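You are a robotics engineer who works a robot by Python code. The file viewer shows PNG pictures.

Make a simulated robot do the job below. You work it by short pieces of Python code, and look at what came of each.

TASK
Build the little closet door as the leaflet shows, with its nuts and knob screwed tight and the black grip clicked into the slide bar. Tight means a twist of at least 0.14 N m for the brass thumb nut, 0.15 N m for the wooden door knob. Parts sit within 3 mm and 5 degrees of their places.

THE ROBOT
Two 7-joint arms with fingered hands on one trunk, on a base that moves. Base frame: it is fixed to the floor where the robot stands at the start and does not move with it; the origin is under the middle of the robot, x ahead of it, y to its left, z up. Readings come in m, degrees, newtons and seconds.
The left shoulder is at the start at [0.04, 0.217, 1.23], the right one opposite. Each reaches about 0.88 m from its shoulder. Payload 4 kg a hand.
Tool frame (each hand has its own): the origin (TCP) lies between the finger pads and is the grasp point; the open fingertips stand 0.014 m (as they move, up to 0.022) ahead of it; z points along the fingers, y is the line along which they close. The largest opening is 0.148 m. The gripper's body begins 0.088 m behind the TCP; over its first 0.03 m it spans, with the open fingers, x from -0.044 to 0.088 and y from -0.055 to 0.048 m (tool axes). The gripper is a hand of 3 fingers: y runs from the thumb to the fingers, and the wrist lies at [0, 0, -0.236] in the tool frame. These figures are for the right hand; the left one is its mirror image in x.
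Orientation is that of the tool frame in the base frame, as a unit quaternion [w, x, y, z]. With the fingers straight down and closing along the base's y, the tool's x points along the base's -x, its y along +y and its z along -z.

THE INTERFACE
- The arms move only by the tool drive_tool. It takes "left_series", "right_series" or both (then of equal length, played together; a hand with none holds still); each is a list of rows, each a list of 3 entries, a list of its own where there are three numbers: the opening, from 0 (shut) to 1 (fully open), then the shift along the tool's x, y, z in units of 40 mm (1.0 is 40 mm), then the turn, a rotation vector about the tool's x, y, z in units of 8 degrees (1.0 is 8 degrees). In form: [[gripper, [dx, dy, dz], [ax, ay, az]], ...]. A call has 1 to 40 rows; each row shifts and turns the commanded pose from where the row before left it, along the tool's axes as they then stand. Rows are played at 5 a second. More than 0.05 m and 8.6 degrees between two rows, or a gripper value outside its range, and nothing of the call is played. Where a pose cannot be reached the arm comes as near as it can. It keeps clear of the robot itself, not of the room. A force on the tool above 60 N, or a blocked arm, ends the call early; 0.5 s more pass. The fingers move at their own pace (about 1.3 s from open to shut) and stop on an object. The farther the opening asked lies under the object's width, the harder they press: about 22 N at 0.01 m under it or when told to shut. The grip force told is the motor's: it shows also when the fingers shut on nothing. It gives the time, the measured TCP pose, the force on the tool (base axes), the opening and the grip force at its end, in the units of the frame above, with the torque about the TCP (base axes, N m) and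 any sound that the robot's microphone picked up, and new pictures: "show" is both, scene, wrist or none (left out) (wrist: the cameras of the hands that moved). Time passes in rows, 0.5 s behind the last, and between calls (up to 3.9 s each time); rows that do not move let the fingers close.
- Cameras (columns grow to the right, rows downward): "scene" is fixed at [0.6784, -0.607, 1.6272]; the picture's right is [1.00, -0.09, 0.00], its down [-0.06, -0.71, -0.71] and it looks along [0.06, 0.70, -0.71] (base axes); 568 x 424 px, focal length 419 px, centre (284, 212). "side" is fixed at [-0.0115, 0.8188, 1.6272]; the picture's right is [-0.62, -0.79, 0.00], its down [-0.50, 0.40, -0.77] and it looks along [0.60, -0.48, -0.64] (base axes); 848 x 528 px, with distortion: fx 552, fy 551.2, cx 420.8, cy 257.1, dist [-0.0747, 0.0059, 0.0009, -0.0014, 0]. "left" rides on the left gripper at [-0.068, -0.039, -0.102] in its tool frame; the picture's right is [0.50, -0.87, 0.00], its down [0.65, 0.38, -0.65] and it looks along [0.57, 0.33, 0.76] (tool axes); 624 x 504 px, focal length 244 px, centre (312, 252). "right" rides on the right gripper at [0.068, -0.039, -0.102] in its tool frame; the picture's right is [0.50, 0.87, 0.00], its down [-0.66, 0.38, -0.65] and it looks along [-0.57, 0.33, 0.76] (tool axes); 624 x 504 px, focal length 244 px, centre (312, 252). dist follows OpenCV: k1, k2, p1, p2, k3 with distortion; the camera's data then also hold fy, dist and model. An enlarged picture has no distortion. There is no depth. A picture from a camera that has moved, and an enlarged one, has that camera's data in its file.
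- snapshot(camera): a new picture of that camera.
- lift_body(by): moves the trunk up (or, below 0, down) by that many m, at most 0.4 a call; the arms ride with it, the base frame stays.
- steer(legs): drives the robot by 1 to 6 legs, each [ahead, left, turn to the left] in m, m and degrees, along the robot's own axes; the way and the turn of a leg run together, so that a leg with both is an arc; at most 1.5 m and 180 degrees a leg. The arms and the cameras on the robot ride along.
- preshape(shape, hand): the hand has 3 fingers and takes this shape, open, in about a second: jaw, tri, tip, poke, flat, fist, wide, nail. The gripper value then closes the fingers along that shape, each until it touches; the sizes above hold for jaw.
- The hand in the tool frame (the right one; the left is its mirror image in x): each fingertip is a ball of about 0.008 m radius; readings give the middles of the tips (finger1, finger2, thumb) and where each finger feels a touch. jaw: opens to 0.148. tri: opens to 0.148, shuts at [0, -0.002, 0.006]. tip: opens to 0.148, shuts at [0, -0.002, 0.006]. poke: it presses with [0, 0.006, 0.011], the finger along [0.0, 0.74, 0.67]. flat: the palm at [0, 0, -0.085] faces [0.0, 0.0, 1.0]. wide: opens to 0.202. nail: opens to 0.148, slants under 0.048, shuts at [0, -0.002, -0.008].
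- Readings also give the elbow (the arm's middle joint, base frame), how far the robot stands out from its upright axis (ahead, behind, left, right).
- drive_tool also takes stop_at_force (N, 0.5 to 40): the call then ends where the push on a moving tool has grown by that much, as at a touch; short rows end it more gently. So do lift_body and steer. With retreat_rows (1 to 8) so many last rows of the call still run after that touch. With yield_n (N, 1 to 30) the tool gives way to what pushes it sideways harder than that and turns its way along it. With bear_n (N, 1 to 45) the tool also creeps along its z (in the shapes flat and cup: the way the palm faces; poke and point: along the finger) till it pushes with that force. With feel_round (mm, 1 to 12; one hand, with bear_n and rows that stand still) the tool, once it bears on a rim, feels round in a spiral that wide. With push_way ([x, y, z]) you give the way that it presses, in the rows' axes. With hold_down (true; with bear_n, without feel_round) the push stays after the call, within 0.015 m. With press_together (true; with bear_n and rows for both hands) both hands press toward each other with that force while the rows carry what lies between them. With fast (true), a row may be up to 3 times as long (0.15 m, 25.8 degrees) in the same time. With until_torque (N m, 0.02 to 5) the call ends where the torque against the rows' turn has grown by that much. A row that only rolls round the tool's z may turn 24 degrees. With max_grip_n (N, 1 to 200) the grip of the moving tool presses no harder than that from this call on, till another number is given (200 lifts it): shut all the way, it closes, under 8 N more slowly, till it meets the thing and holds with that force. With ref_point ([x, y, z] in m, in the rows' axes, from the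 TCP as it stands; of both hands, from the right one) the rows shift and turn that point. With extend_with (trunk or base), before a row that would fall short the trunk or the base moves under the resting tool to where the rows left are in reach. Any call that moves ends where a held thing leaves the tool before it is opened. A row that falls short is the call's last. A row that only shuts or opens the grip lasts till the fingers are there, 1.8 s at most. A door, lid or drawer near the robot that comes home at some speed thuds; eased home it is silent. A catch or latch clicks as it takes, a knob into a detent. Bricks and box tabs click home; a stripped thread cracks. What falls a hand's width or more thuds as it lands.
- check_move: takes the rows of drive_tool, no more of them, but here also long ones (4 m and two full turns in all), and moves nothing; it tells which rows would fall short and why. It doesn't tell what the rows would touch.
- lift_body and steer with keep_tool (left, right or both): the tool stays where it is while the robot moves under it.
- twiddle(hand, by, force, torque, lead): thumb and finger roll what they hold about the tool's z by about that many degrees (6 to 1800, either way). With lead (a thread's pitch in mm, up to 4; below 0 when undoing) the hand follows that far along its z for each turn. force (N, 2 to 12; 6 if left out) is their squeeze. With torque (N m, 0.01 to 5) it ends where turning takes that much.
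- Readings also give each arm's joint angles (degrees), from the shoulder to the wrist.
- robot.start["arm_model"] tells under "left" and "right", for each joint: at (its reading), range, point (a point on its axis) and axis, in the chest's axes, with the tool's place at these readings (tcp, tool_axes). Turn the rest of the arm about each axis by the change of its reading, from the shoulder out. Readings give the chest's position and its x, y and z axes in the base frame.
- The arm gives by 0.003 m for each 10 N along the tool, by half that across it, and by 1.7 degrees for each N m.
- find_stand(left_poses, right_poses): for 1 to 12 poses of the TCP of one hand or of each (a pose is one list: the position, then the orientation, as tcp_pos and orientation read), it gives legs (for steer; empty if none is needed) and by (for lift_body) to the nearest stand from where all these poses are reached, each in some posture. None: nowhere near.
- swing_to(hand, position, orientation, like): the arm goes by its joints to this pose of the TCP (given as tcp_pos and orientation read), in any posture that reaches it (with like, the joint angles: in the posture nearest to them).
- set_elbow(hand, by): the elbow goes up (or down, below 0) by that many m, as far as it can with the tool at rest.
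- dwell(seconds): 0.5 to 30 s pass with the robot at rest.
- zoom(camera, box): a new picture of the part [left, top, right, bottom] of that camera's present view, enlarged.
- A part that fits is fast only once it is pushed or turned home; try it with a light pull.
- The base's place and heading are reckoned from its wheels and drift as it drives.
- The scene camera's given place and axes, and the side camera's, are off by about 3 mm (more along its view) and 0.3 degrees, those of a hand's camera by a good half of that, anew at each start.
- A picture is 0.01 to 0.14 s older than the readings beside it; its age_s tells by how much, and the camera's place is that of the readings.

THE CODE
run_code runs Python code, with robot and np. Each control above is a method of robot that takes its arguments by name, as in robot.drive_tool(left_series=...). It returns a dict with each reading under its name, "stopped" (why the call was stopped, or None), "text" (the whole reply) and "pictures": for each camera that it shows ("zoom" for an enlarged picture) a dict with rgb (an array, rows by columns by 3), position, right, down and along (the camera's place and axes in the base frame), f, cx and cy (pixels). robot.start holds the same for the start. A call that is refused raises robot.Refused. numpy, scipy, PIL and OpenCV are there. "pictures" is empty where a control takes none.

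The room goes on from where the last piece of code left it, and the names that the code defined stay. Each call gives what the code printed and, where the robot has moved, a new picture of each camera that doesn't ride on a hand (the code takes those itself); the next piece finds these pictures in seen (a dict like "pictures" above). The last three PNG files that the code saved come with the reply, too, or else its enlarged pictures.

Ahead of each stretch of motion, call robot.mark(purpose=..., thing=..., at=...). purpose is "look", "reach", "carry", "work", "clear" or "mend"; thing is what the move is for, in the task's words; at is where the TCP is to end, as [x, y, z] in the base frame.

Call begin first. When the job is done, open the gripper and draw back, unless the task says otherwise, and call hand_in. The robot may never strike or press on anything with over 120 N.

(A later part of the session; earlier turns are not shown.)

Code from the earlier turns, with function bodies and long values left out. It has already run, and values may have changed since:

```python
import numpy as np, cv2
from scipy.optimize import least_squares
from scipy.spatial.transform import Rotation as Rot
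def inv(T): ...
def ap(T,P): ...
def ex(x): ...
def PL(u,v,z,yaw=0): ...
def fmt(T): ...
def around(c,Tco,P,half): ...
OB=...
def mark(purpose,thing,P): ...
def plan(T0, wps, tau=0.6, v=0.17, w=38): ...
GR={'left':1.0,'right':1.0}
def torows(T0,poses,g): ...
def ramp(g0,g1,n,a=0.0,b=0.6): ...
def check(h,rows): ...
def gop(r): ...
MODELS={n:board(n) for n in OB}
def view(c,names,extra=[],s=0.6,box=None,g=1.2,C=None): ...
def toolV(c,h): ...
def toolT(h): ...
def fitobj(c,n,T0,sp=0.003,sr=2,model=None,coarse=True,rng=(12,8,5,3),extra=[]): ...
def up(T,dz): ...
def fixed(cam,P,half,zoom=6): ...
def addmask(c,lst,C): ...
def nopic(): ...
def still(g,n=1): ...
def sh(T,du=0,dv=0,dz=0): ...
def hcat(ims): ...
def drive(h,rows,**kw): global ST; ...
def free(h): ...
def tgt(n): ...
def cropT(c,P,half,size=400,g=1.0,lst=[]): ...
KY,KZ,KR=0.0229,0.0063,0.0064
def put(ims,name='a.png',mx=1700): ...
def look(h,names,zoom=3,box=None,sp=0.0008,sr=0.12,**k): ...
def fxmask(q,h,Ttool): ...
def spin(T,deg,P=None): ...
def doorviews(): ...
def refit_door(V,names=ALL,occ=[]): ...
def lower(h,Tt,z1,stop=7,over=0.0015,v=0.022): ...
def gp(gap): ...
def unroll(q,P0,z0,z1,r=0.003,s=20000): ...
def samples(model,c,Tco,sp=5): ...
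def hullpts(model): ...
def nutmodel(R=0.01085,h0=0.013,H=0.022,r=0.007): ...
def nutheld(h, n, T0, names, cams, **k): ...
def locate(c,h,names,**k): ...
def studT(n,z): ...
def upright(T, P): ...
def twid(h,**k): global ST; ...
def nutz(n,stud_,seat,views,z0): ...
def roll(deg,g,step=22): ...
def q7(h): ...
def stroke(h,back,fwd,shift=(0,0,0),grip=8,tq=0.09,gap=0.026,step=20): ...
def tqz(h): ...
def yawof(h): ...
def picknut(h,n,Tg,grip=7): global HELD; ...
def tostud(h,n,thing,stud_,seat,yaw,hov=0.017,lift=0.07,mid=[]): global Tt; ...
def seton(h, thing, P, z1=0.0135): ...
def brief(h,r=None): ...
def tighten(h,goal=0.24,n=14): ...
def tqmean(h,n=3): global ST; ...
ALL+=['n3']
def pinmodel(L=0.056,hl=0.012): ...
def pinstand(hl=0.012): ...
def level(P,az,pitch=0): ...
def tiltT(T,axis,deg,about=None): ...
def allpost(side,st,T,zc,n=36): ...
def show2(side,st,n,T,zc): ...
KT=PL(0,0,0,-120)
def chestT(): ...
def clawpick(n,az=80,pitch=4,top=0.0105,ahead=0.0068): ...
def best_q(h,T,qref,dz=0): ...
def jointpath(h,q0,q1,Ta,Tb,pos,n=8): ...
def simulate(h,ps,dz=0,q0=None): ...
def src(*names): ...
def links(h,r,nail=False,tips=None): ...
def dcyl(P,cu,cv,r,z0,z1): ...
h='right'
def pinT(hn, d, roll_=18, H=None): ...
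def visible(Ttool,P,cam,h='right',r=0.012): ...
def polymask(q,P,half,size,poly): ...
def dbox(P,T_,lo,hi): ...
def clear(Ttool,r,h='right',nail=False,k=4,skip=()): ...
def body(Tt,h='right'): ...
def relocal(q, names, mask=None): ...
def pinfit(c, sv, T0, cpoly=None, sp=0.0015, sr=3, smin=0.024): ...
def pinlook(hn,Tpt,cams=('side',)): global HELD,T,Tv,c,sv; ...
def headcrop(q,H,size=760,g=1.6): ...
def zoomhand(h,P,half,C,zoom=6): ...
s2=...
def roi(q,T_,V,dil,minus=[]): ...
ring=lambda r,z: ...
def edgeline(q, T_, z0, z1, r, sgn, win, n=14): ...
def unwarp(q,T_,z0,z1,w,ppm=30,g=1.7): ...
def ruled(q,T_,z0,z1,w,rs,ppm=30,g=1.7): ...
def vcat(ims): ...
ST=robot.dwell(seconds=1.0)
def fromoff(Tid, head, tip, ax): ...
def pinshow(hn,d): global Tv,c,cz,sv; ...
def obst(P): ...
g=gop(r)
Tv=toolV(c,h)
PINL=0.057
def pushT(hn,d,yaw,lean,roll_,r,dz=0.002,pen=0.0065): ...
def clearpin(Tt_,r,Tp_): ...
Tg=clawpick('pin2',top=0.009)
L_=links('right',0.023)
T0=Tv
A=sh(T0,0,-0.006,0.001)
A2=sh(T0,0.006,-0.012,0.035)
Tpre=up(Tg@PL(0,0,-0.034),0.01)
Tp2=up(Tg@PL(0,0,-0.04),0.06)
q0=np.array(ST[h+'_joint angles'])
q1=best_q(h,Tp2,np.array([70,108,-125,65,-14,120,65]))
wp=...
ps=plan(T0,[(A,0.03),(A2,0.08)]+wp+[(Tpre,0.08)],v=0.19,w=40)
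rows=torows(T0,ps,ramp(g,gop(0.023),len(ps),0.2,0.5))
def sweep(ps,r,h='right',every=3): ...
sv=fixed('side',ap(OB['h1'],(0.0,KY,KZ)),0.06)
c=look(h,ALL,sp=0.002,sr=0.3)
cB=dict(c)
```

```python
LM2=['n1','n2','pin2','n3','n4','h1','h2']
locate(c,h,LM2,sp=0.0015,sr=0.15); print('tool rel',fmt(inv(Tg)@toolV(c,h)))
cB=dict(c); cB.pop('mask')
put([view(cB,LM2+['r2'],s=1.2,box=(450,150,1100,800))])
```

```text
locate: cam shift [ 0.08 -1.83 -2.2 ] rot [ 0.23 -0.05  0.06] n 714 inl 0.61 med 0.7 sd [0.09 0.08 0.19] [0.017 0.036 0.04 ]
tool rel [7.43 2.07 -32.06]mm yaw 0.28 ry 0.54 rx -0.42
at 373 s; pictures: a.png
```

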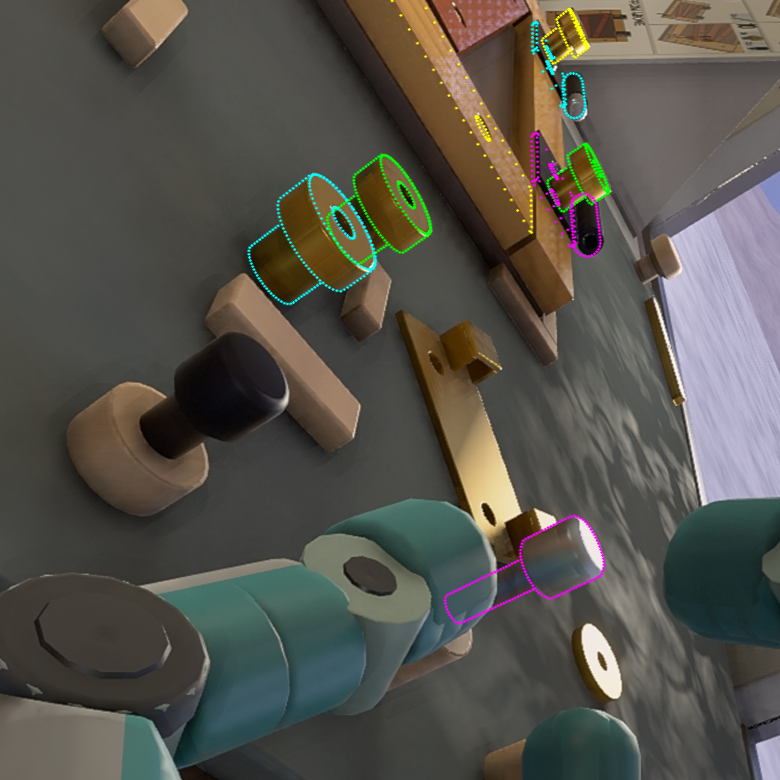

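```python
PK1=c
free(h); T0=toolV(c,h); Tg=clawpick('pin2',top=0.009)
ps=plan(T0,[(Tg@PL(0,0,-0.016),0.05),(Tg,0.03)],tau=0.4); rows=torows(T0,ps,GR[h])+still(0.0,2)
mark('reach','hinge pin',Tg[:3,3]); drive(h,rows,max_grip_n=7); print(ST[h+'_fingertips'])
c=look(h,['n1','n2','n3','n4','h1','h2'],sp=0.0015,sr=0.15); PK2=c; print('tool rel',fmt(inv(Tg)@toolV(c,h)))
HELD=inv(toolV(c,h))@OB['pin2']; print('in K',np.round((KT@HELD)[:3,2:].T,4).tolist())
cB=dict(c); cB.pop('mask'); sv=fixed('side',OB['pin2'][:3,3],0.05)
put([cropT(q,OB['pin2'][:3,3]-[0,0,.012],0.03,560,1.5,[(MODELS['pin'],OB['pin2'])]) for q in [cB,sv]])
```

```text
r t=376  | TCP [  53.2 -432.3  878.4] yaw -7.9 z [0.18 0.98] | F [-0.4 -0.1  0.8] M [0.04 0.01 0.  ] | gap 0.0096 gf 5.3 | q [68, 113, -131, 74, -10, 114, 58]
    right_touch: [[0.0085, 0.0043, 0.0072], [-0.0037, 0.0036, 0.0056], [0.002, -0.0049, 0.0069]]
[[0.0134, 0.0078, 0.0067], [-0.0097, 0.005, 0.0065], [0.0001, -0.0122, 0.0064]]
locate: cam shift [ 1.11 -0.84 -1.95] rot [0.68 0.12 0.07] n 670 inl 0.56 med 0.83 sd [0.17 0.22 0.33] [0.021 0.06  0.067]
tool rel [-0.85 -0.16 0.66]mm yaw 0.12 ry 0.31 rx -0.35
in K [[0.0121, -0.9988, -0.0482], [-0.0003, -0.0098, 0.0054]]
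at 376 s; pictures: scene, side, a.png
```

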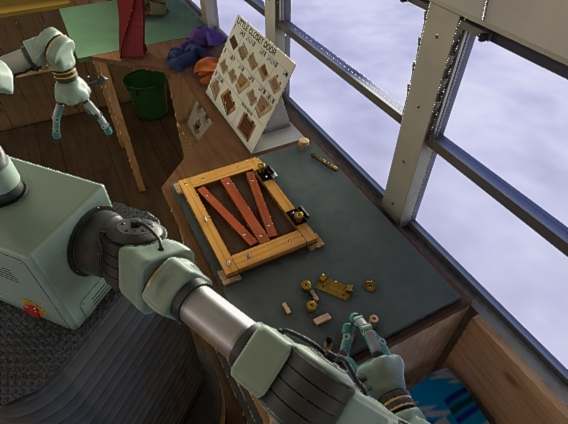

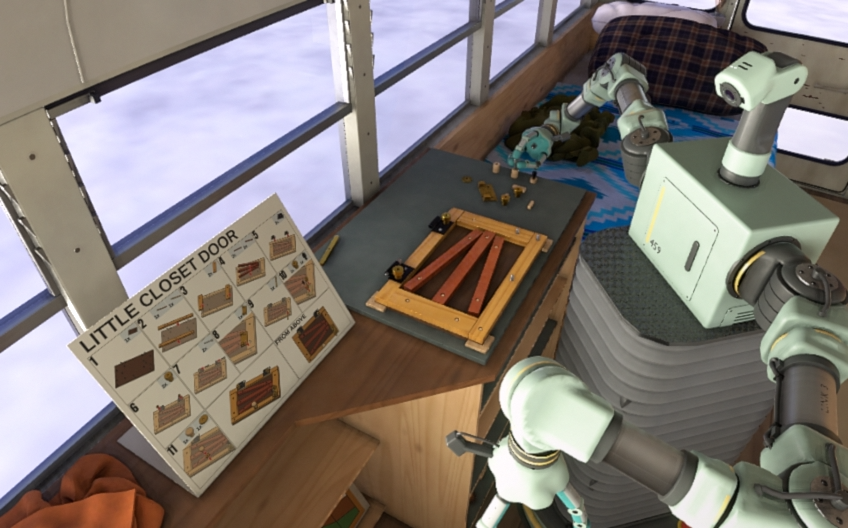

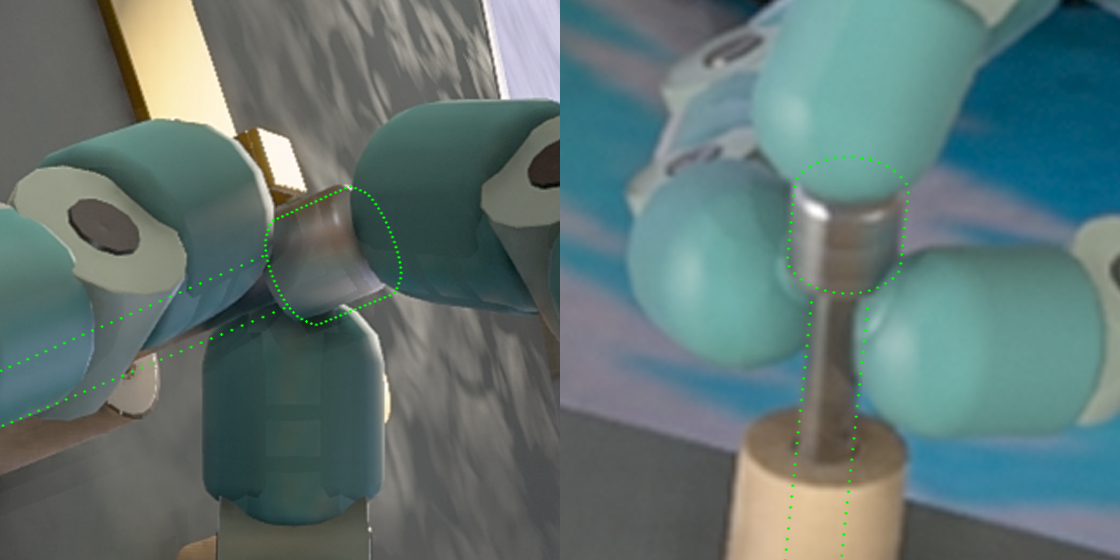

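```python
HELD=inv(KT)@np.array([[1,0,0.02,0.0005],[0.02,-0.04,-0.999,-0.0098],[0,0.999,-0.04,0.007],[0,0,0,1.]]); HELD[:3,:3]=Rot.from_matrix(HELD[:3,:3]).as_matrix()
Ti,Tpi=pinT('h2',-0.011,18); Th=up(Ti,0.016); Tpre=sh(Ti,-0.005,-0.012,0.05)
free(h); T0=toolV(c,h); A=up(T0,0.03); A2=up(T0,0.05)
q0=np.array(ST[h+'_joint angles']); q1=best_q(h,Tpre,q0); print(q0.round(),q1.round())
wp=jointpath(h,q0,q1,A2,Tpre,[A2[:3,3],(0.05,-0.40,0.955),(0.045,-0.31,0.965),(0.075,-0.22,0.95),Tpre[:3,3]],n=10)
ps=plan(T0,[(A,0.035),(A2,0.07)]+wp+[(Th,0.06)],v=0.17,w=38); print(len(ps))
rows=still(0.0,1)+torows(T0,ps,0.0); k=check(h,rows); sweep(ps,0.012)
print([np.round((p@HELD)[:3,3]-OB['pin2'][:3,3],4).tolist() for p in ps[:8]])
um=max((lambda S:(S[:,0]+S[:,3]).max())(body(p)) for p in ps); print('umax',um)
assert 'every row is in reach' in k['text'] and um<0.315
mark('carry','hinge pin',Th[:3,3]); drive(h,rows); print(ST[h+'_fingertips'])
c=look(h,ALL); Tv=toolV(c,h); print('tool rel',fmt(inv(Th)@Tv)); Tp=Tv@HELD
FX=[fixed(q,ap(Tp,hullpts(MODELS['pin'])),0.045) for q in ('side','scene')]
cN=dict(c); cN.pop('mask')
put([cropT(FX[0],ap(Tp,(0,0,-.05)),0.05,560,1.5,[(MODELS['pin'],Tp),(MODELS['h2'],OB['h2'])]),cropT(cN,ap(Tp,(0,0,-.006)),0.025,560,1.5,[(MODELS['pin'],Tp)]),cropT(FX[1],ap(Tp,(0,0,-.04)),0.05,560,1.5,[(MODELS['pin'],Tp)])])
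```

```text
[  68.  113. -131.   74.  -10.  114.   58.] [ 114.   74. -111.   93. -110.  124.  -14.]
35
check: every row is in reach
right fingertips at the last pose, as now bent (base frame): [[0.831, 0.054, 0.874], [0.815, 0.071, 0.878], [0.832, 0.078, 0.872]]
0 zmin 0.833 umax 0.108 [('mat', 9.2)] [ 0.054 -0.431  0.878]
3 zmin 0.849 umax 0.108 [('mat', 25.5)] [ 0.054 -0.431  0.894]
6 zmin 0.876 umax 0.110 [('mat', 52.7)] [ 0.054 -0.429  0.922]
9 zmin 0.898 umax 0.136 [('mat', 69.2)] [ 0.051 -0.401  0.949]
12 zmin 0.901 umax 0.199 [('mat', 70.6)] [ 0.048 -0.363  0.959]
15 zmin 0.902 umax 0.248 [('mat', 72.5)] [ 0.047 -0.325  0.963]
18 zmin 0.907 umax 0.285 [('mat', 76.8)] [ 0.053 -0.289  0.961]
21 zmin 0.915 umax 0.303 [('mat', 84.6)] [ 0.064 -0.253  0.956]
24 zmin 0.925 umax 0.301 [('r2', 83.2)] [ 0.079 -0.222  0.947]
27 zmin 0.913 umax 0.284 [('stB', 61.7)] [ 0.103 -0.201  0.931]
30 zmin 0.893 umax 0.262 [('stB', 41.5)] [ 0.125 -0.184  0.909]
33 zmin 0.867 umax 0.263 [('stB', 19.0)] [ 0.13  -0.174  0.884]
34 zmin 0.866 umax 0.264 [('stB', 17.2)] [ 0.131 -0.174  0.882]
[[0.0011, 0.0014, 0.0011], [0.0011, 0.0014, 0.0046], [0.0011, 0.0014, 0.0104], [0.0011, 0.0014, 0.0174], [0.0011, 0.0014, 0.0249], [0.0011, 0.0015, 0.0347], [0.0003, 0.0043, 0.0457], [-0.0014, 0.0105, 0.0569]]
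umax 0.3044782853981123
r t=383  | TCP [ 129.7 -174.5  879.1] yaw -147.5 z [-0.31  0.03] | F [ 0.9 -0.  -1.3] M [-0.02  0.02  0.03] | gap 0.0113 gf 4.4 | q [86, 74, -80, 94, -120, 129, -14]
    right_touch: [[0.0068, 0.0033, 0.0075], [-0.0048, 0.0019, 0.0063], [0.0009, -0.0081, 0.0069]]
[[0.0113, 0.0073, 0.006], [-0.0093, 0.0058, 0.0052], [-0.0002, -0.0126, 0.005]]
locate: cam shift [ 1.39 -1.55 -0.41] rot [ 0.05 -0.09  0.05] n 850 inl 0.77 med 0.53 sd [0.08 0.08 0.09] [0.019 0.017 0.011]
tool rel [1.42 0.87 3.78]mm yaw 0.03 ry 0.76 rx -0.08
at 383 s; pictures: scene, side, a.png
```

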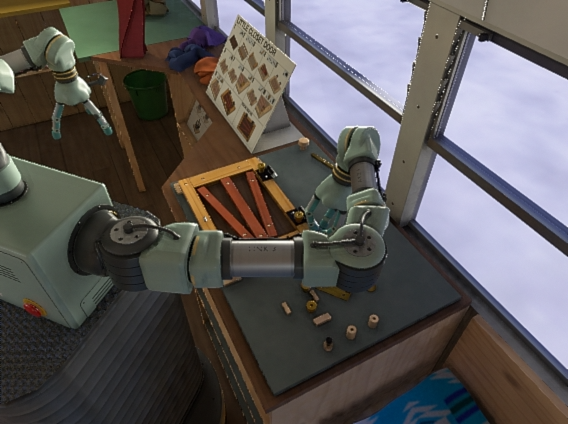

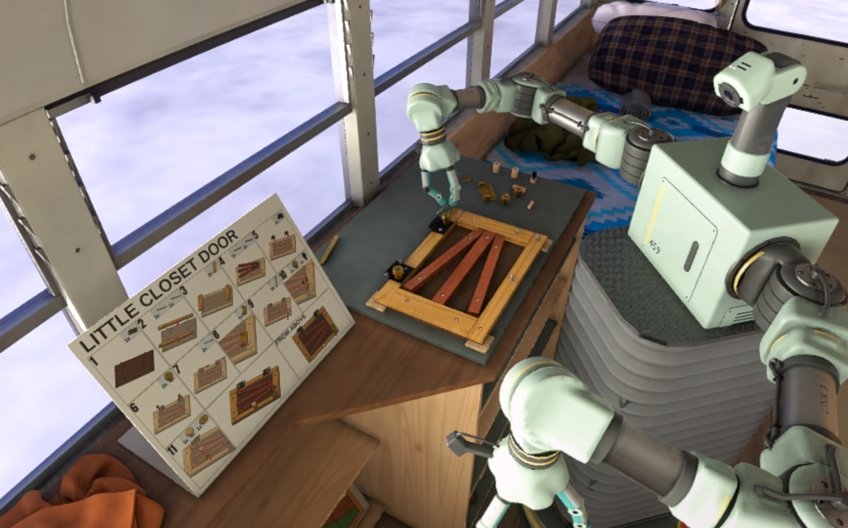

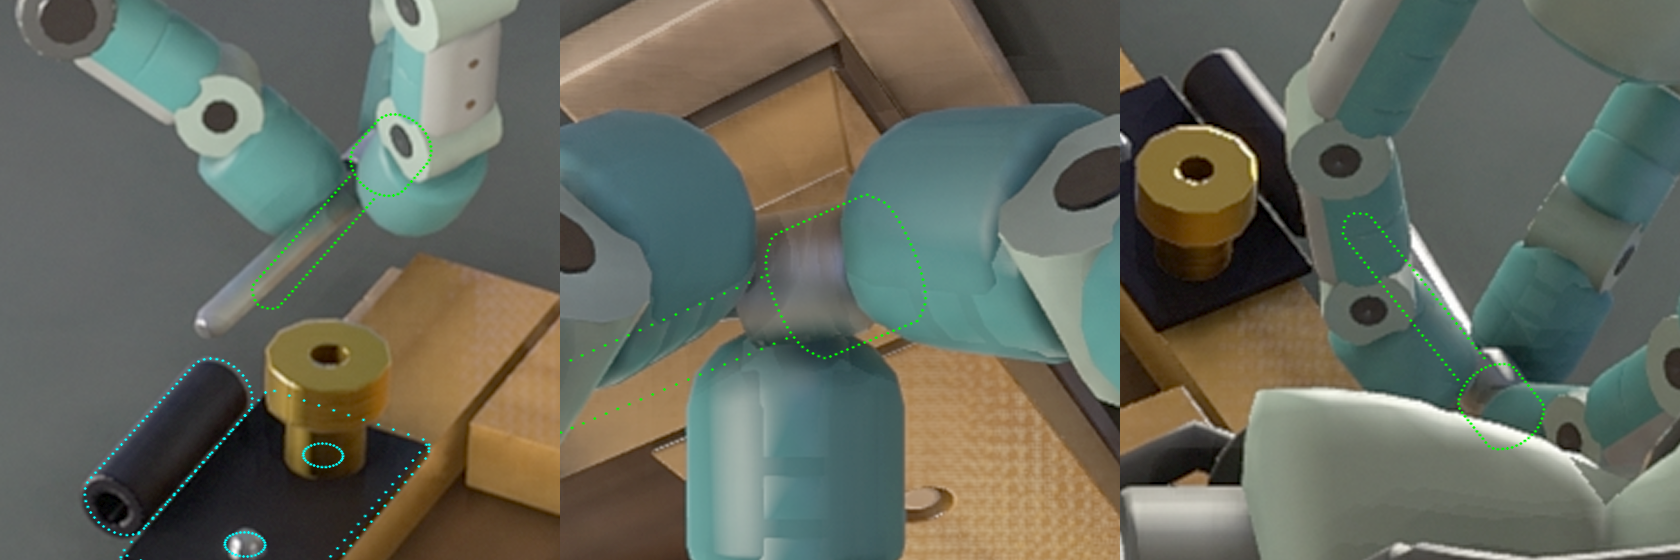

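```python
def sidecam(hn,Tp,Tv):
    q=fixed('side',np.vstack([ap(OB[hn],hullpts(MODELS[hn])),ap(Tp,hullpts(MODELS['pin'])),[[0.05,OB[hn][1,3]+0.07,0.85],[0.0,OB[hn][1,3]-0.07,0.85]]]),0.03); nn={'h1':'n3','h2':'n4'}[hn]
    m=addmask(fxmask(dict(q),h,Tv),[(MODELS[hn],OB[hn]),(MODELS[nn],OB[nn]),(MODELS['pin'],Tp)],q['C']); q['C']=relocal(m,['stB','r2','b1','bM'])['C']; return q
s2=sidecam('h2',Tp,Tv); cz=zoomhand(h,ap(Tp,(0,0,-.008)),0.016,c['C'])
sc=FX[1]
put([cropT(s2,ap(Tp,(0,0,-.04)),0.035,600,1.7),cropT(cz,ap(Tp,(0,0,-.008)),0.012,600,2.0),cropT(sc,ap(Tp,(0,0,-.025)),0.03,600,1.5)],mx=1800)
```

```text
relocal mrad [ 0.52 -0.08 -0.2 ] 379 0.97 0.24
at 383 s; pictures: a.png
```

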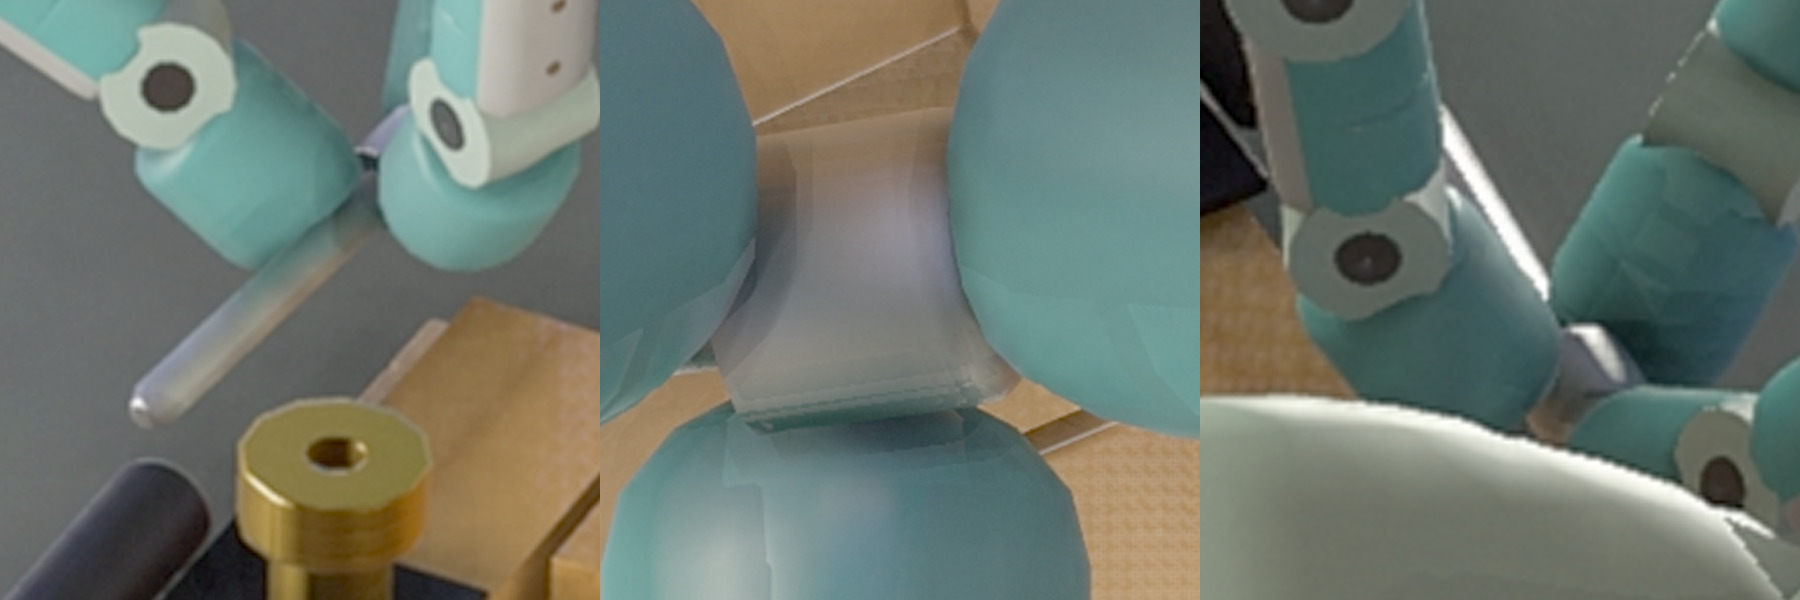

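```python
def cropray(q,P,half,size,xy):
    b=around(q,inv(q['C']),P,half); s=size/(b[2]-b[0]); u,v=xy[0]/s+b[0],xy[1]/s+b[1]
    d=q['C'][:3,:3]@np.array([(u-q['cx'])/q['f'],(v-q['cy'])/q['f'],1]); return q['C'][:3,3],d/np.linalg.norm(d)
def axisfit(T0,edges,pts,pri=(0.004,0.004,0.004,15,15)):
    # edges: (ray, radius, sd); pts: (ray, z on the axis, sd)
    def pose(x): return T0@ex(np.r_[x,0])
    sg=None
    def res(x):
        T_=pose(x); r=[]
        for (o,d),rad,sd in edges:
            n=np.cross(d,T_[:3,2]); n/=np.linalg.norm(n); r.append(((o-T_[:3,3])@n-rad)/sd)
        for (o,d),z,sd in pts: r+=list(np.cross(ap(T_,(0,0,z))-o,d)/sd)
        return np.r_[r,x[:3]/np.array(pri[:3]),np.degrees(x[3:])/np.array(pri[3:])]
    so=least_squares(res,np.zeros(5),x_scale=[.001,.001,.001,.02,.02]); print('res',np.round(so.fun,1)); return pose(so.x)
A_=(s2,ap(Tp,(0,0,-.04)),0.035,600); B_=(cz,ap(Tp,(0,0,-.008)),0.012,600); C_=(sc,ap(Tp,(0,0,-.025)),0.03,600)
def pair(V,p1,p2,r,sd):
    # two points on opposite edges: signs found from which lies farther along n
    r1,r2=cropray(*V,p1),cropray(*V,p2); f=lambda q:(q[0]-Tp[:3,3])@(np.cross(q[1],Tp[:3,2])/np.linalg.norm(np.cross(q[1],Tp[:3,2]))); s=np.sign(f(r1)-f(r2)); return [(r1,s*r,sd),(r2,-s*r,sd)]
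ed=pair(A_,(140,382),(185,410),.003,.0003)+pair(A_,(250,277),(310,290),.003,.0003)+pair(B_,(160,140),(165,432),.006,.0001)+pair(B_,(345,106),(385,401),.006,.0001)
ed+=pair(C_,(243,103),(200,130),.003,.0007)[:1]+pair(C_,(348,272),(300,300),.003,.0007)[:1]
T=axisfit(Tp,ed,[(cropray(*A_,(141,408)),-PINL,.0003)])
T1=fitobj(roi(s2,T,np.vstack([ring(.003,-.028),ring(.003,-PINL)]),21),'pin',T,(0.0003,0.0003,0.0005),(0.3,0.3,0.01),coarse=False)
print(fmt(T),'dir',np.round(-T[:3,2],3),'tip',np.round(ap(T,(0,0,-PINL))*1000,1)); HELD=inv(Tv)@T; print('in K',np.round((KT@HELD)[:3,2:].T,4).tolist())
put([cropT(*V,1.7,[(MODELS['pin'],T)]) for V in (A_,B_,C_)],mx=1800)
```

```text
res [ 1.   0.8 -0.8 -1.3  2.3 -2.1  1.3 -1.6  1.2  0.3 -0.5 -0.9  0.7 -0.   0.  -0.6  0.3  0.9]
pin [126.78 -182.46 871.33]mm yaw 166.28 ry -16.53 rx -80.66 n 41 inl 0.93 med 0.15 sd [0.25 0.21 0.39] [0.25 0.27 0.01]
[126.81 -182.37 871.30]mm yaw 166.19 ry -16.51 rx -80.72 dir [ 0.191  0.969 -0.155] tip [ 137.7 -127.1  862.5]
in K [[0.2511, -0.9609, -0.1163], [0.0004, -0.0073, 0.0072]]
at 383 s; pictures: a.png
```

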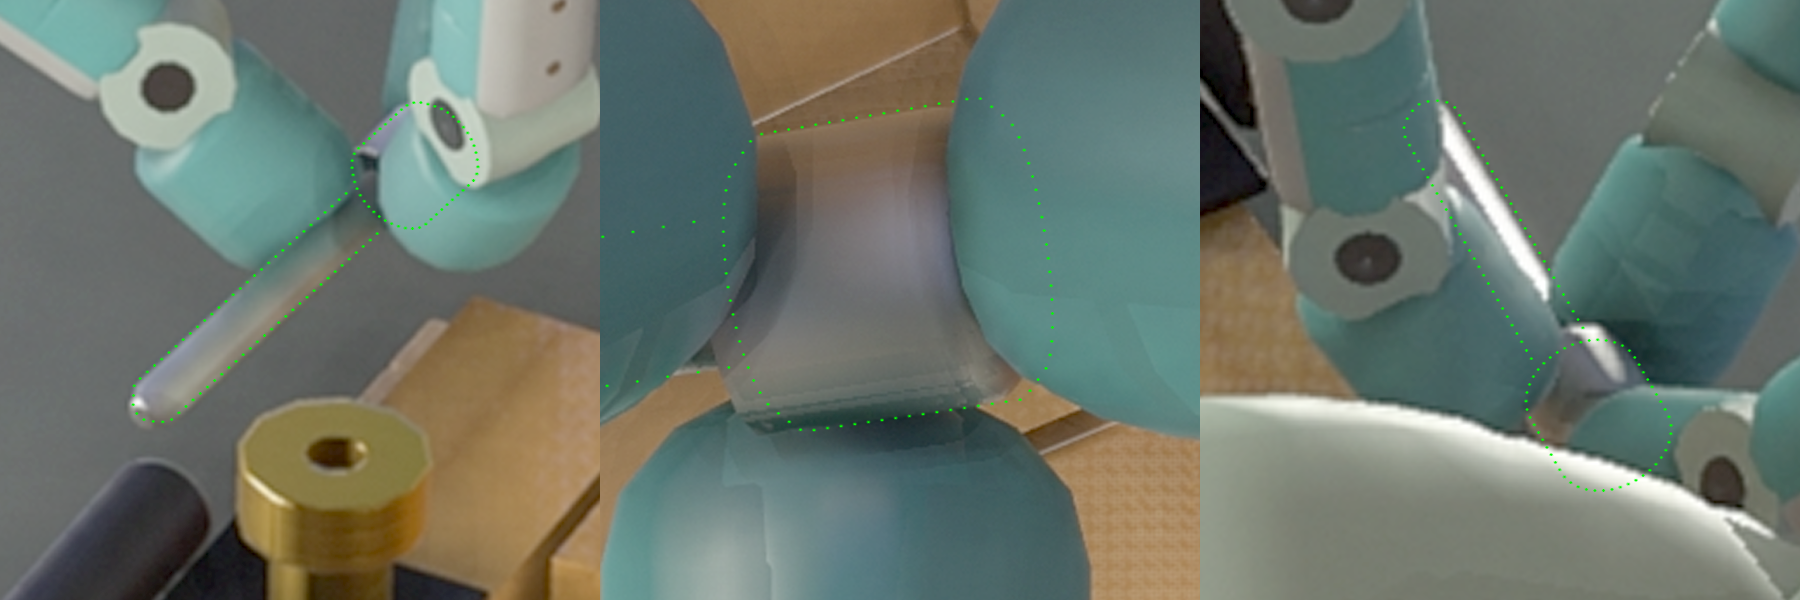

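```python
Tsave=T.copy()
T=axisfit(Tsave@PL(0,0,-0.0011),ed,[(cropray(*A_,(141,408)),-PINL,.0003)],pri=(0.004,0.004,0.0002,15,15))
print(fmt(T),'dir',np.round(-T[:3,2],3),'tip',np.round(ap(T,(0,0,-PINL))*1000,1)); HELD=inv(Tv)@T; print('in K',np.round((KT@HELD)[:3,2:].T,4).tolist())
OB['h2']=sh(OB['h2'],0.0002,0,0.0005); print(np.round(ap(OB['h2'],(0.02,KY,KZ))*1000,2),np.round(ap(OB['h2'],(-0.02,KY,KZ))*1000,2))
rr=(0.0135,0.011,0.0126)
for d in (-0.005,0.015,0.02,0.025): print(d,clear(pinT('h2',d)[0],rr),clear(pinT('h2',d)[0],0.019,k=2))
free(h); T0=Tv; Ta,_=pinT('h2',-0.008); Tb,Tpb=pinT('h2',-0.005)
ps=plan(T0,[(up(Ta,0.003),0.025),(Tb,0.012)],tau=0.4,w=18); rows=torows(T0,ps,0.0)+still(0.0,1); check(h,rows)
mark('carry','hinge pin',Tb[:3,3]); drive(h,rows,stop_at_force=3); print(ST[h+'_fingertips'])
pinshow('h2',-0.005)
```

```text
res [ 1.1  0.8 -0.8 -1.3  1.7 -2.9  1.9 -1.   1.   0.2 -1.5 -0.7 -0.1 -0.   0.   0.7 -0.  -0. ]
[127.01 -181.45 871.07]mm yaw 166.86 ry -16.61 rx -81.46 dir [ 0.183  0.973 -0.142] tip [ 137.5 -126.   863. ]
in K [[0.2403, -0.9648, -0.1069], [0.0001, -0.0064, 0.0074]]
[ 127.93 -115.29  859.6 ] [127.79 -75.29 859.65]
-0.005 [('stB', 4.9), ('mat', 21.9), ('r2', 23.6), ('h2', 33.6)] [('stB', 7.5), ('r2', 18.6)]
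0.015 [('stB', 4.1), ('h2', 16.0), ('n4', 17.1), ('h2tube', 17.4)] [('stB', 4.5), ('n4', 15.0)]
0.02 [('stB', 4.1), ('h2', 12.2), ('n4', 12.4), ('h2tube', 12.9)] [('stB', 4.5), ('n4', 10.0)]
0.025 [('stB', 4.1), ('n4', 7.7), ('h2tube', 8.3), ('h2', 9.1)] [('stB', 4.5), ('n4', 5.2)]
check: every row is in reach
right fingertips at the last pose, as now bent (base frame): [[0.831, 0.061, 0.863], [0.815, 0.071, 0.869], [0.83, 0.084, 0.864]]
r t=385  | TCP [ 129.3 -170.4  868.9] yaw -135.3 z [-0.31  0.1 ] | F [ 0.9 -0.2 -0.2] M [0.02 0.01 0.01] | gap 0.0113 gf 5.0 | q [83, 76, -79, 94, -115, 122, -24]
    right_touch: [[0.0065, 0.0018, 0.0074], [-0.0047, 0.0002, 0.0078], [0.0011, -0.0079, 0.0068]]
[[0.0113, 0.0073, 0.006], [-0.0094, 0.0034, 0.0049], [-0.0002, -0.0126, 0.005]]
locate: cam shift [ 0.89 -1.36  0.46] rot [-0.12 -0.14  0.03] n 797 inl 0.76 med 0.5 sd [0.1  0.08 0.1 ] [0.02 0.02 0.01]
predicted off: tip [ 0.5  -0.21  0.7 ] head [ 0.66 -0.2   1.06]
down in the picture is [0.85 0.   0.53]
down in the picture is [ 0.61  0.   -0.79]
at 385 s; pictures: scene, side, a.png
```

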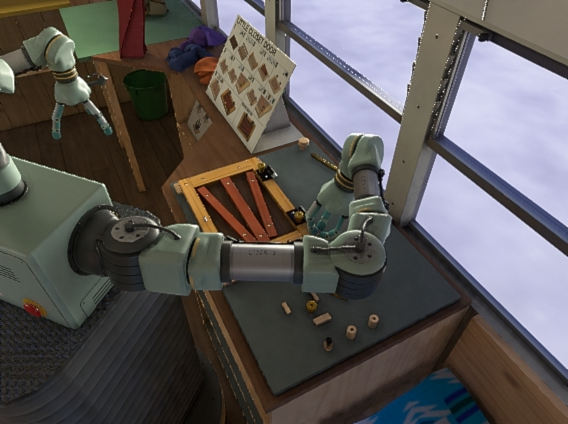

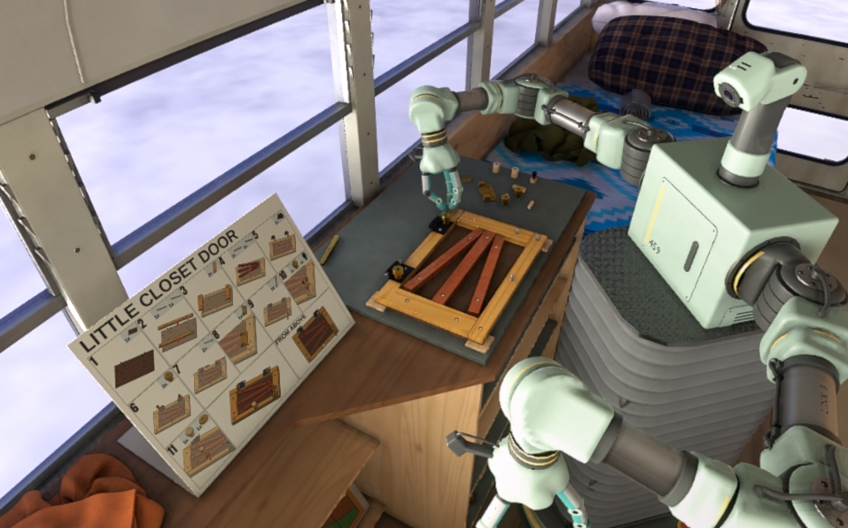

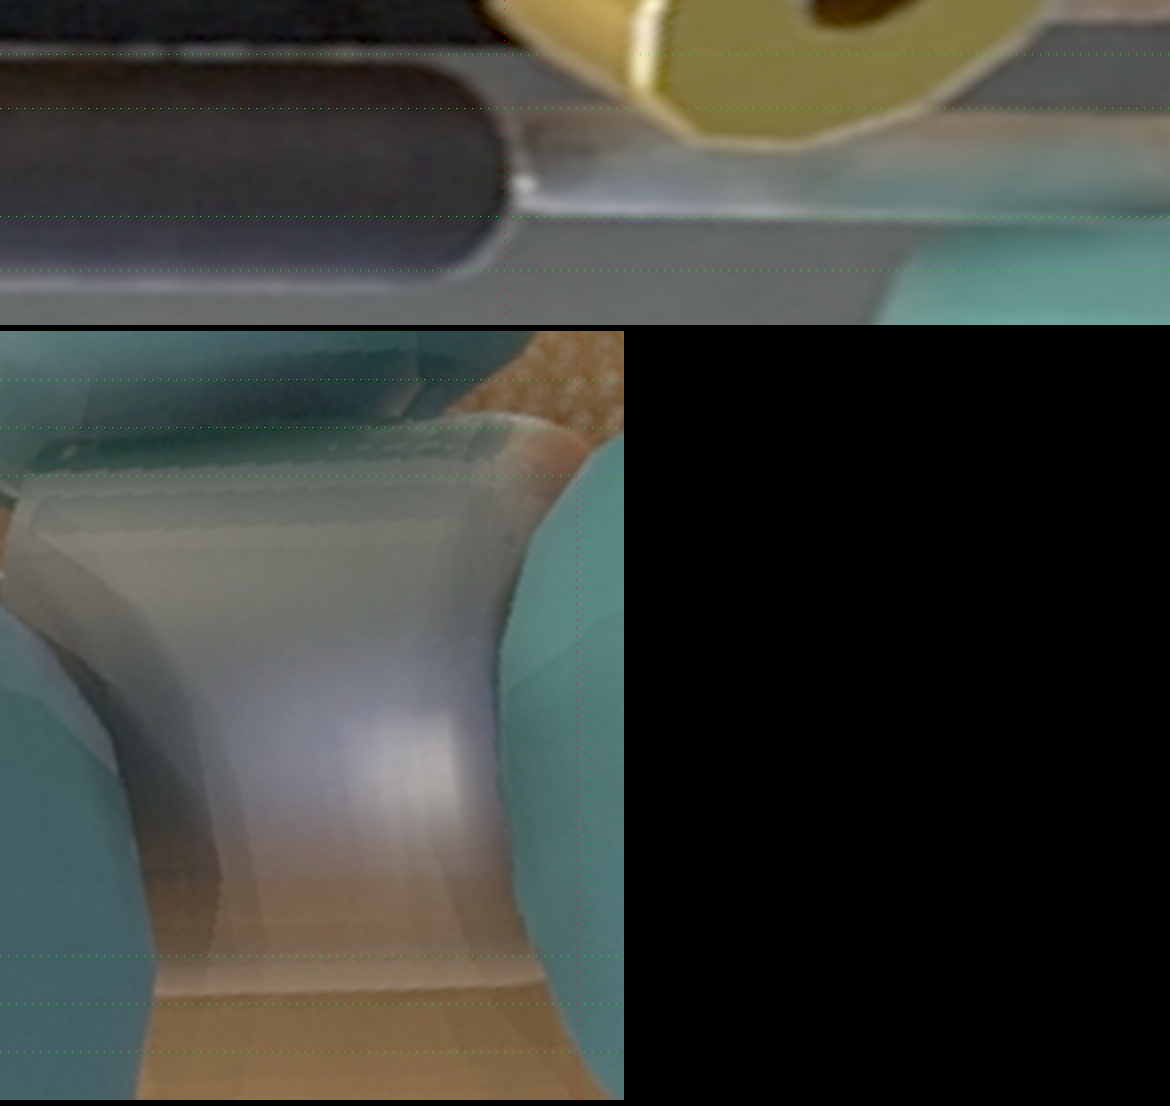

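```python
def pinshow(hn,d,scene=True):
    global c,Tv,sv,cz,sc
    c=look(h,ALL); Tv=toolV(c,h); Tp=Tv@HELD; Ti=pinT(hn,d)[1]
    print('predicted off: tip',np.round((ap(Tp,(0,0,-PINL))-ap(Ti,(0,0,-PINL)))*1000,2),'head',np.round((Tp[:3,3]-Ti[:3,3])*1000,2))
    sv=fixed('side',ap(OB[hn],(0.03,KY,KZ)),0.06); sv['C']=s2['C']; cz=zoomhand(h,ap(Tp,(0,0,-.006)),0.014,c['C'])
    a=ruled(sv,Ti,-0.085,-0.02,0.009,(0.003,0.006),18); a[::8,int((0.085-PINL)*18000)]=(255,0,0)
    b=ruled(cz,Ti,-0.012,0.001,0.008,(0.006,0.005,0.007),40); b[::8,int(0.012*40000)]=(255,0,0)
    cB=dict(c); cB.pop('mask'); e=ruled(cB,Ti,-0.075,0.003,0.012,(0.003,0.006),14)
    sc=fixed('scene',ap(OB[hn],(0.03,KY,KZ)),0.07); f=ruled(sc,Ti,-0.1,0.003,0.011,(0.003,0.006),6)
    put(vcat([a,hcat([b,vcat([f,cv2.resize(e,None,fx=0.58,fy=0.58,interpolation=cv2.INTER_AREA)])])]))
pinshow('h2',-0.005)
```

```text
locate: cam shift [ 0.9  -1.4   0.47] rot [-0.12 -0.13  0.02] n 795 inl 0.75 med 0.5 sd [0.1  0.08 0.1 ] [0.02 0.02 0.01]
predicted off: tip [ 0.51 -0.24  0.72] head [ 0.67 -0.24  1.07]
down in the picture is [0.85 0.   0.53]
down in the picture is [ 0.61  0.   -0.79]
down in the picture is [ 0.61  0.   -0.79]
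down in the picture is [0.89 0.   0.46]
at 385 s; pictures: a.png
```

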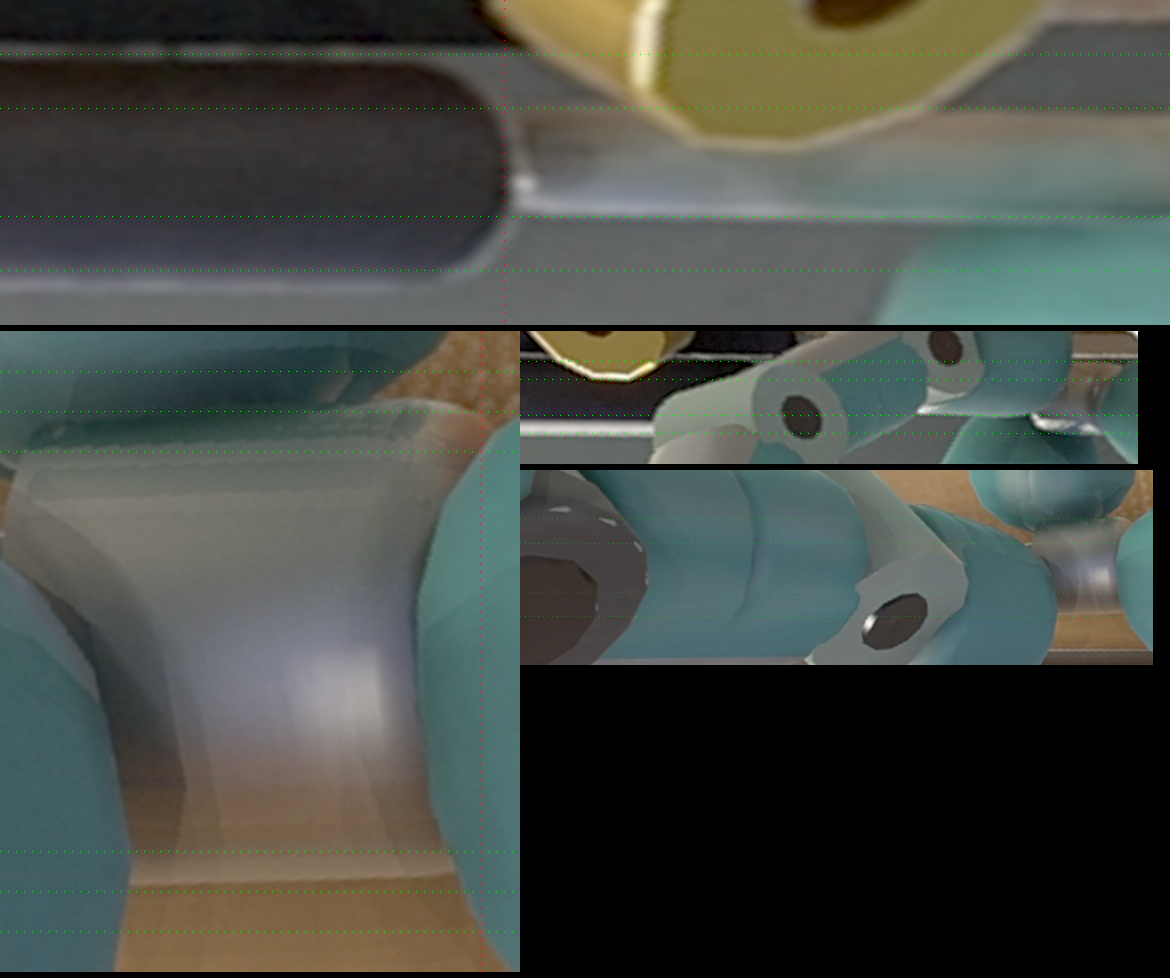

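```python
OB['h2']=sh(OB['h2'],0.00028,0,0.00022); Ti=pinT('h2',-0.005)[1]
T=fromoff(Ti,(0.0001,0.0005),(0.0005,-0.0016),0.0006); HELD=inv(Tv)@T
free(h); T0=Tv; B=pinT('h2',-0.0015)[0]; print(fmt(inv(T0)@B))
mark('work','hinge pin',B[:3,3]); drive(h,torows(T0,plan(T0,[(B,0.008)],tau=0.2,w=5),0.0)+still(0.0,1),stop_at_force=3)
pinshow('h2',-0.0015)
```

```text
[-1.87 -1.73 0.62]mm yaw -1.08 ry -1.25 rx 1.41
r t=387  | TCP [ 129.8 -169.2  868.4] yaw -135.1 z [-0.31  0.13] | F [-0.6  0.6  0.2] M [0.01 0.02 0.01] | gap 0.0113 gf 4.6 | q [82, 76, -78, 94, -113, 120, -24]
    right_touch: [[0.0073, 0.002, 0.0066], [-0.0044, -0.0005, 0.0075], [0.0012, -0.0081, 0.0072]]
locate: cam shift [-0.41 -1.69  0.02] rot [ 0.05 -0.08 -0.01] n 826 inl 0.74 med 0.58 sd [0.09 0.08 0.1 ] [0.02 0.02 0.01]
predicted off: tip [ 0.05  0.33 -0.71] head [-0.32  0.33 -0.68]
down in the picture is [0.85 0.   0.53]
down in the picture is [ 0.61  0.   -0.79]
down in the picture is [ 0.61  0.   -0.79]
down in the picture is [0.89 0.   0.46]
at 387 s; pictures: scene, side, a.png
```

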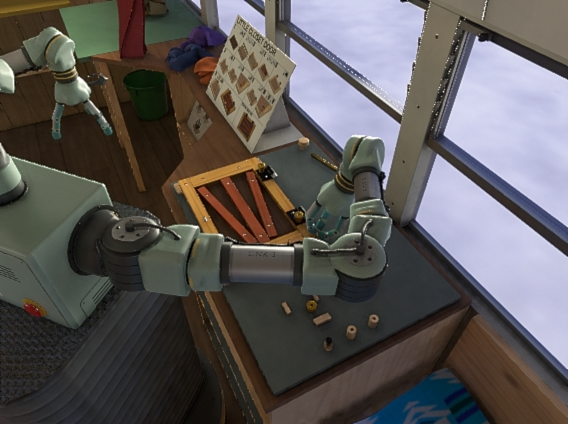

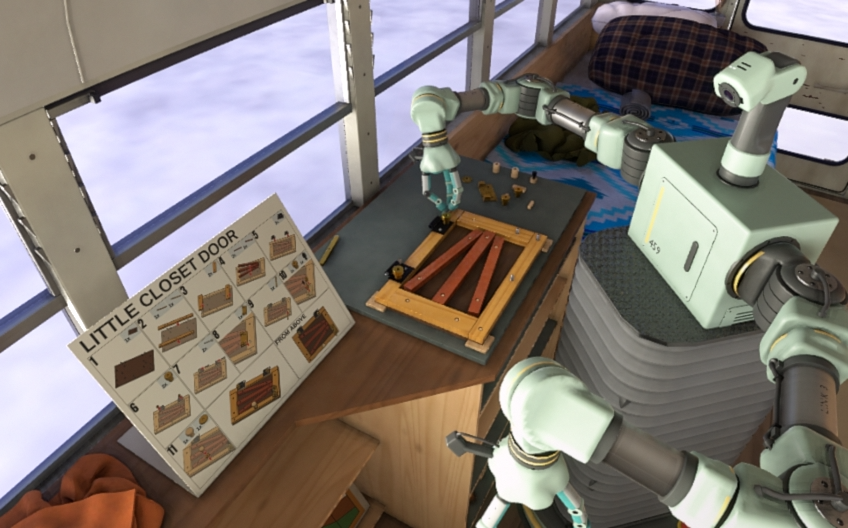

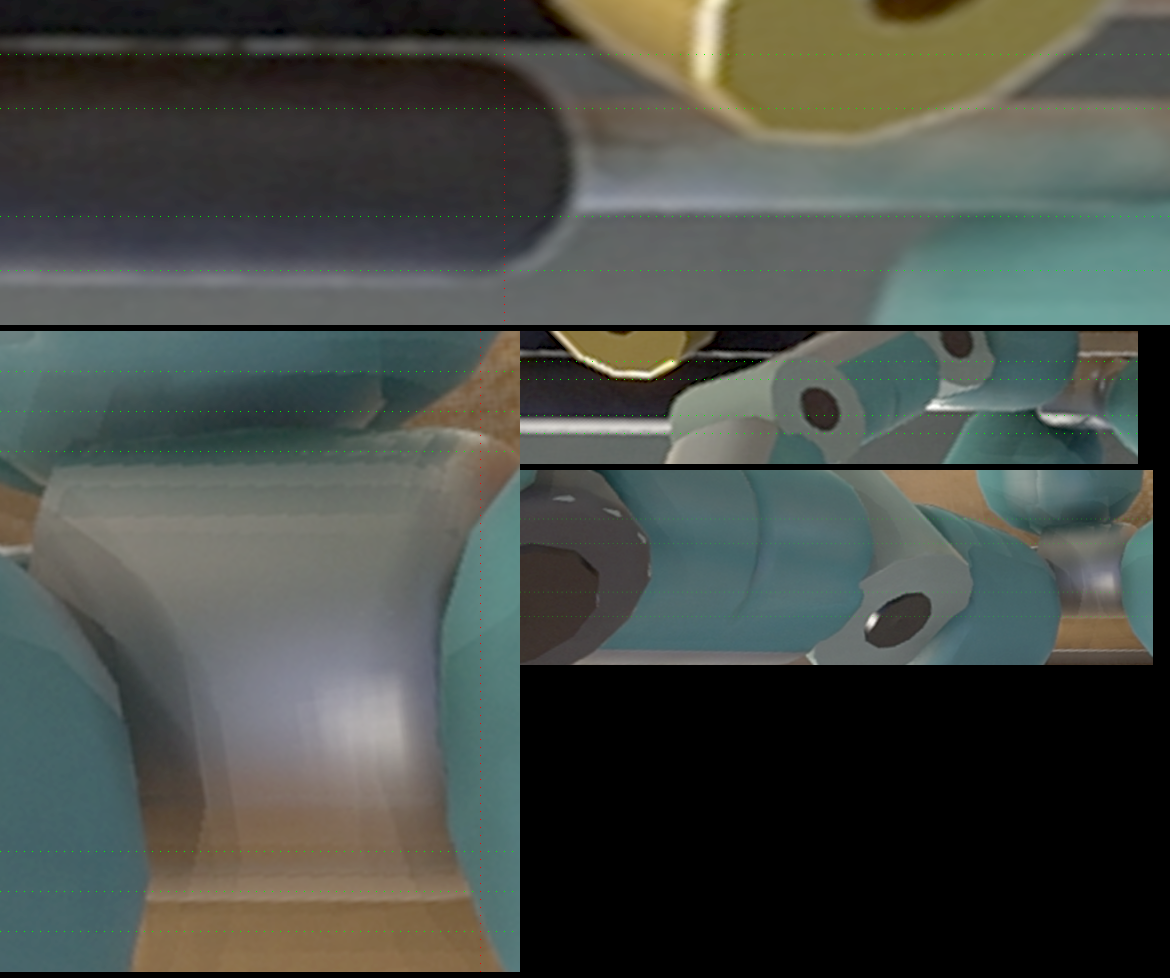

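```python
free(h); T0=Tv; dirv=-OB['h2'][:3,0]; S0=sh(T0,0,0,0.0007)
A=PL(*(dirv*0.0005))@S0; C1_=PL(*(dirv*0.007))@S0; C2_=PL(*(dirv*0.0285))@sh(S0,0.0001,0,0.0002)
print(clear(C2_,rr))
mark('work','hinge pin',C2_[:3,3]); drive(h,torows(T0,[A]+plan(A,[(C1_,0.007),(C2_,0.018)],tau=0.2),0.0),stop_at_force=3.5); print(ST[h+'_fingertips'])
c=look(h,ALL); d=(toolV(c,h)[:3,3]-T0[:3,3])@dirv-0.0012; print('depth',d)
pinshow('h2',d)
```

```text
[('stB', 4.8), ('h2tube', 7.3), ('n4', 7.4), ('h2', 8.6)]
r t=390  | TCP [ 129.9 -140.6  868.5] yaw -135.1 z [-0.31  0.13] | F [0.3 0.1 0.4] M [0. 0. 0.] | gap 0.0113 gf 4.9 | q [82, 73, -77, 93, -113, 120, -21]
    right_touch: [[0.0073, 0.0018, 0.0073], [-0.0048, -0.0002, 0.0077], [0.001, -0.0083, 0.0051]]
[[0.0123, 0.0068, 0.006], [-0.0094, 0.0034, 0.0049], [-0.0002, -0.0126, 0.005]]
locate: cam shift [ 0.02 -1.56 -1.75] rot [ 0.11 -0.09  0.11] n 843 inl 0.76 med 0.55 sd [0.1  0.08 0.08] [0.02 0.02 0.01]
depth 0.02706811574709918
locate: cam shift [ 0.01 -1.55 -1.75] rot [ 0.11 -0.09  0.11] n 843 inl 0.77 med 0.56 sd [0.1  0.08 0.08] [0.02 0.02 0.01]
predicted off: tip [0.1  0.03 0.2 ] head [-0.24  0.03  0.26]
down in the picture is [0.85 0.   0.53]
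down in the picture is [ 0.61  0.   -0.79]
down in the picture is [ 0.61  0.   -0.79]
down in the picture is [0.89 0.   0.46]
at 390 s; pictures: scene, side, a.png
```

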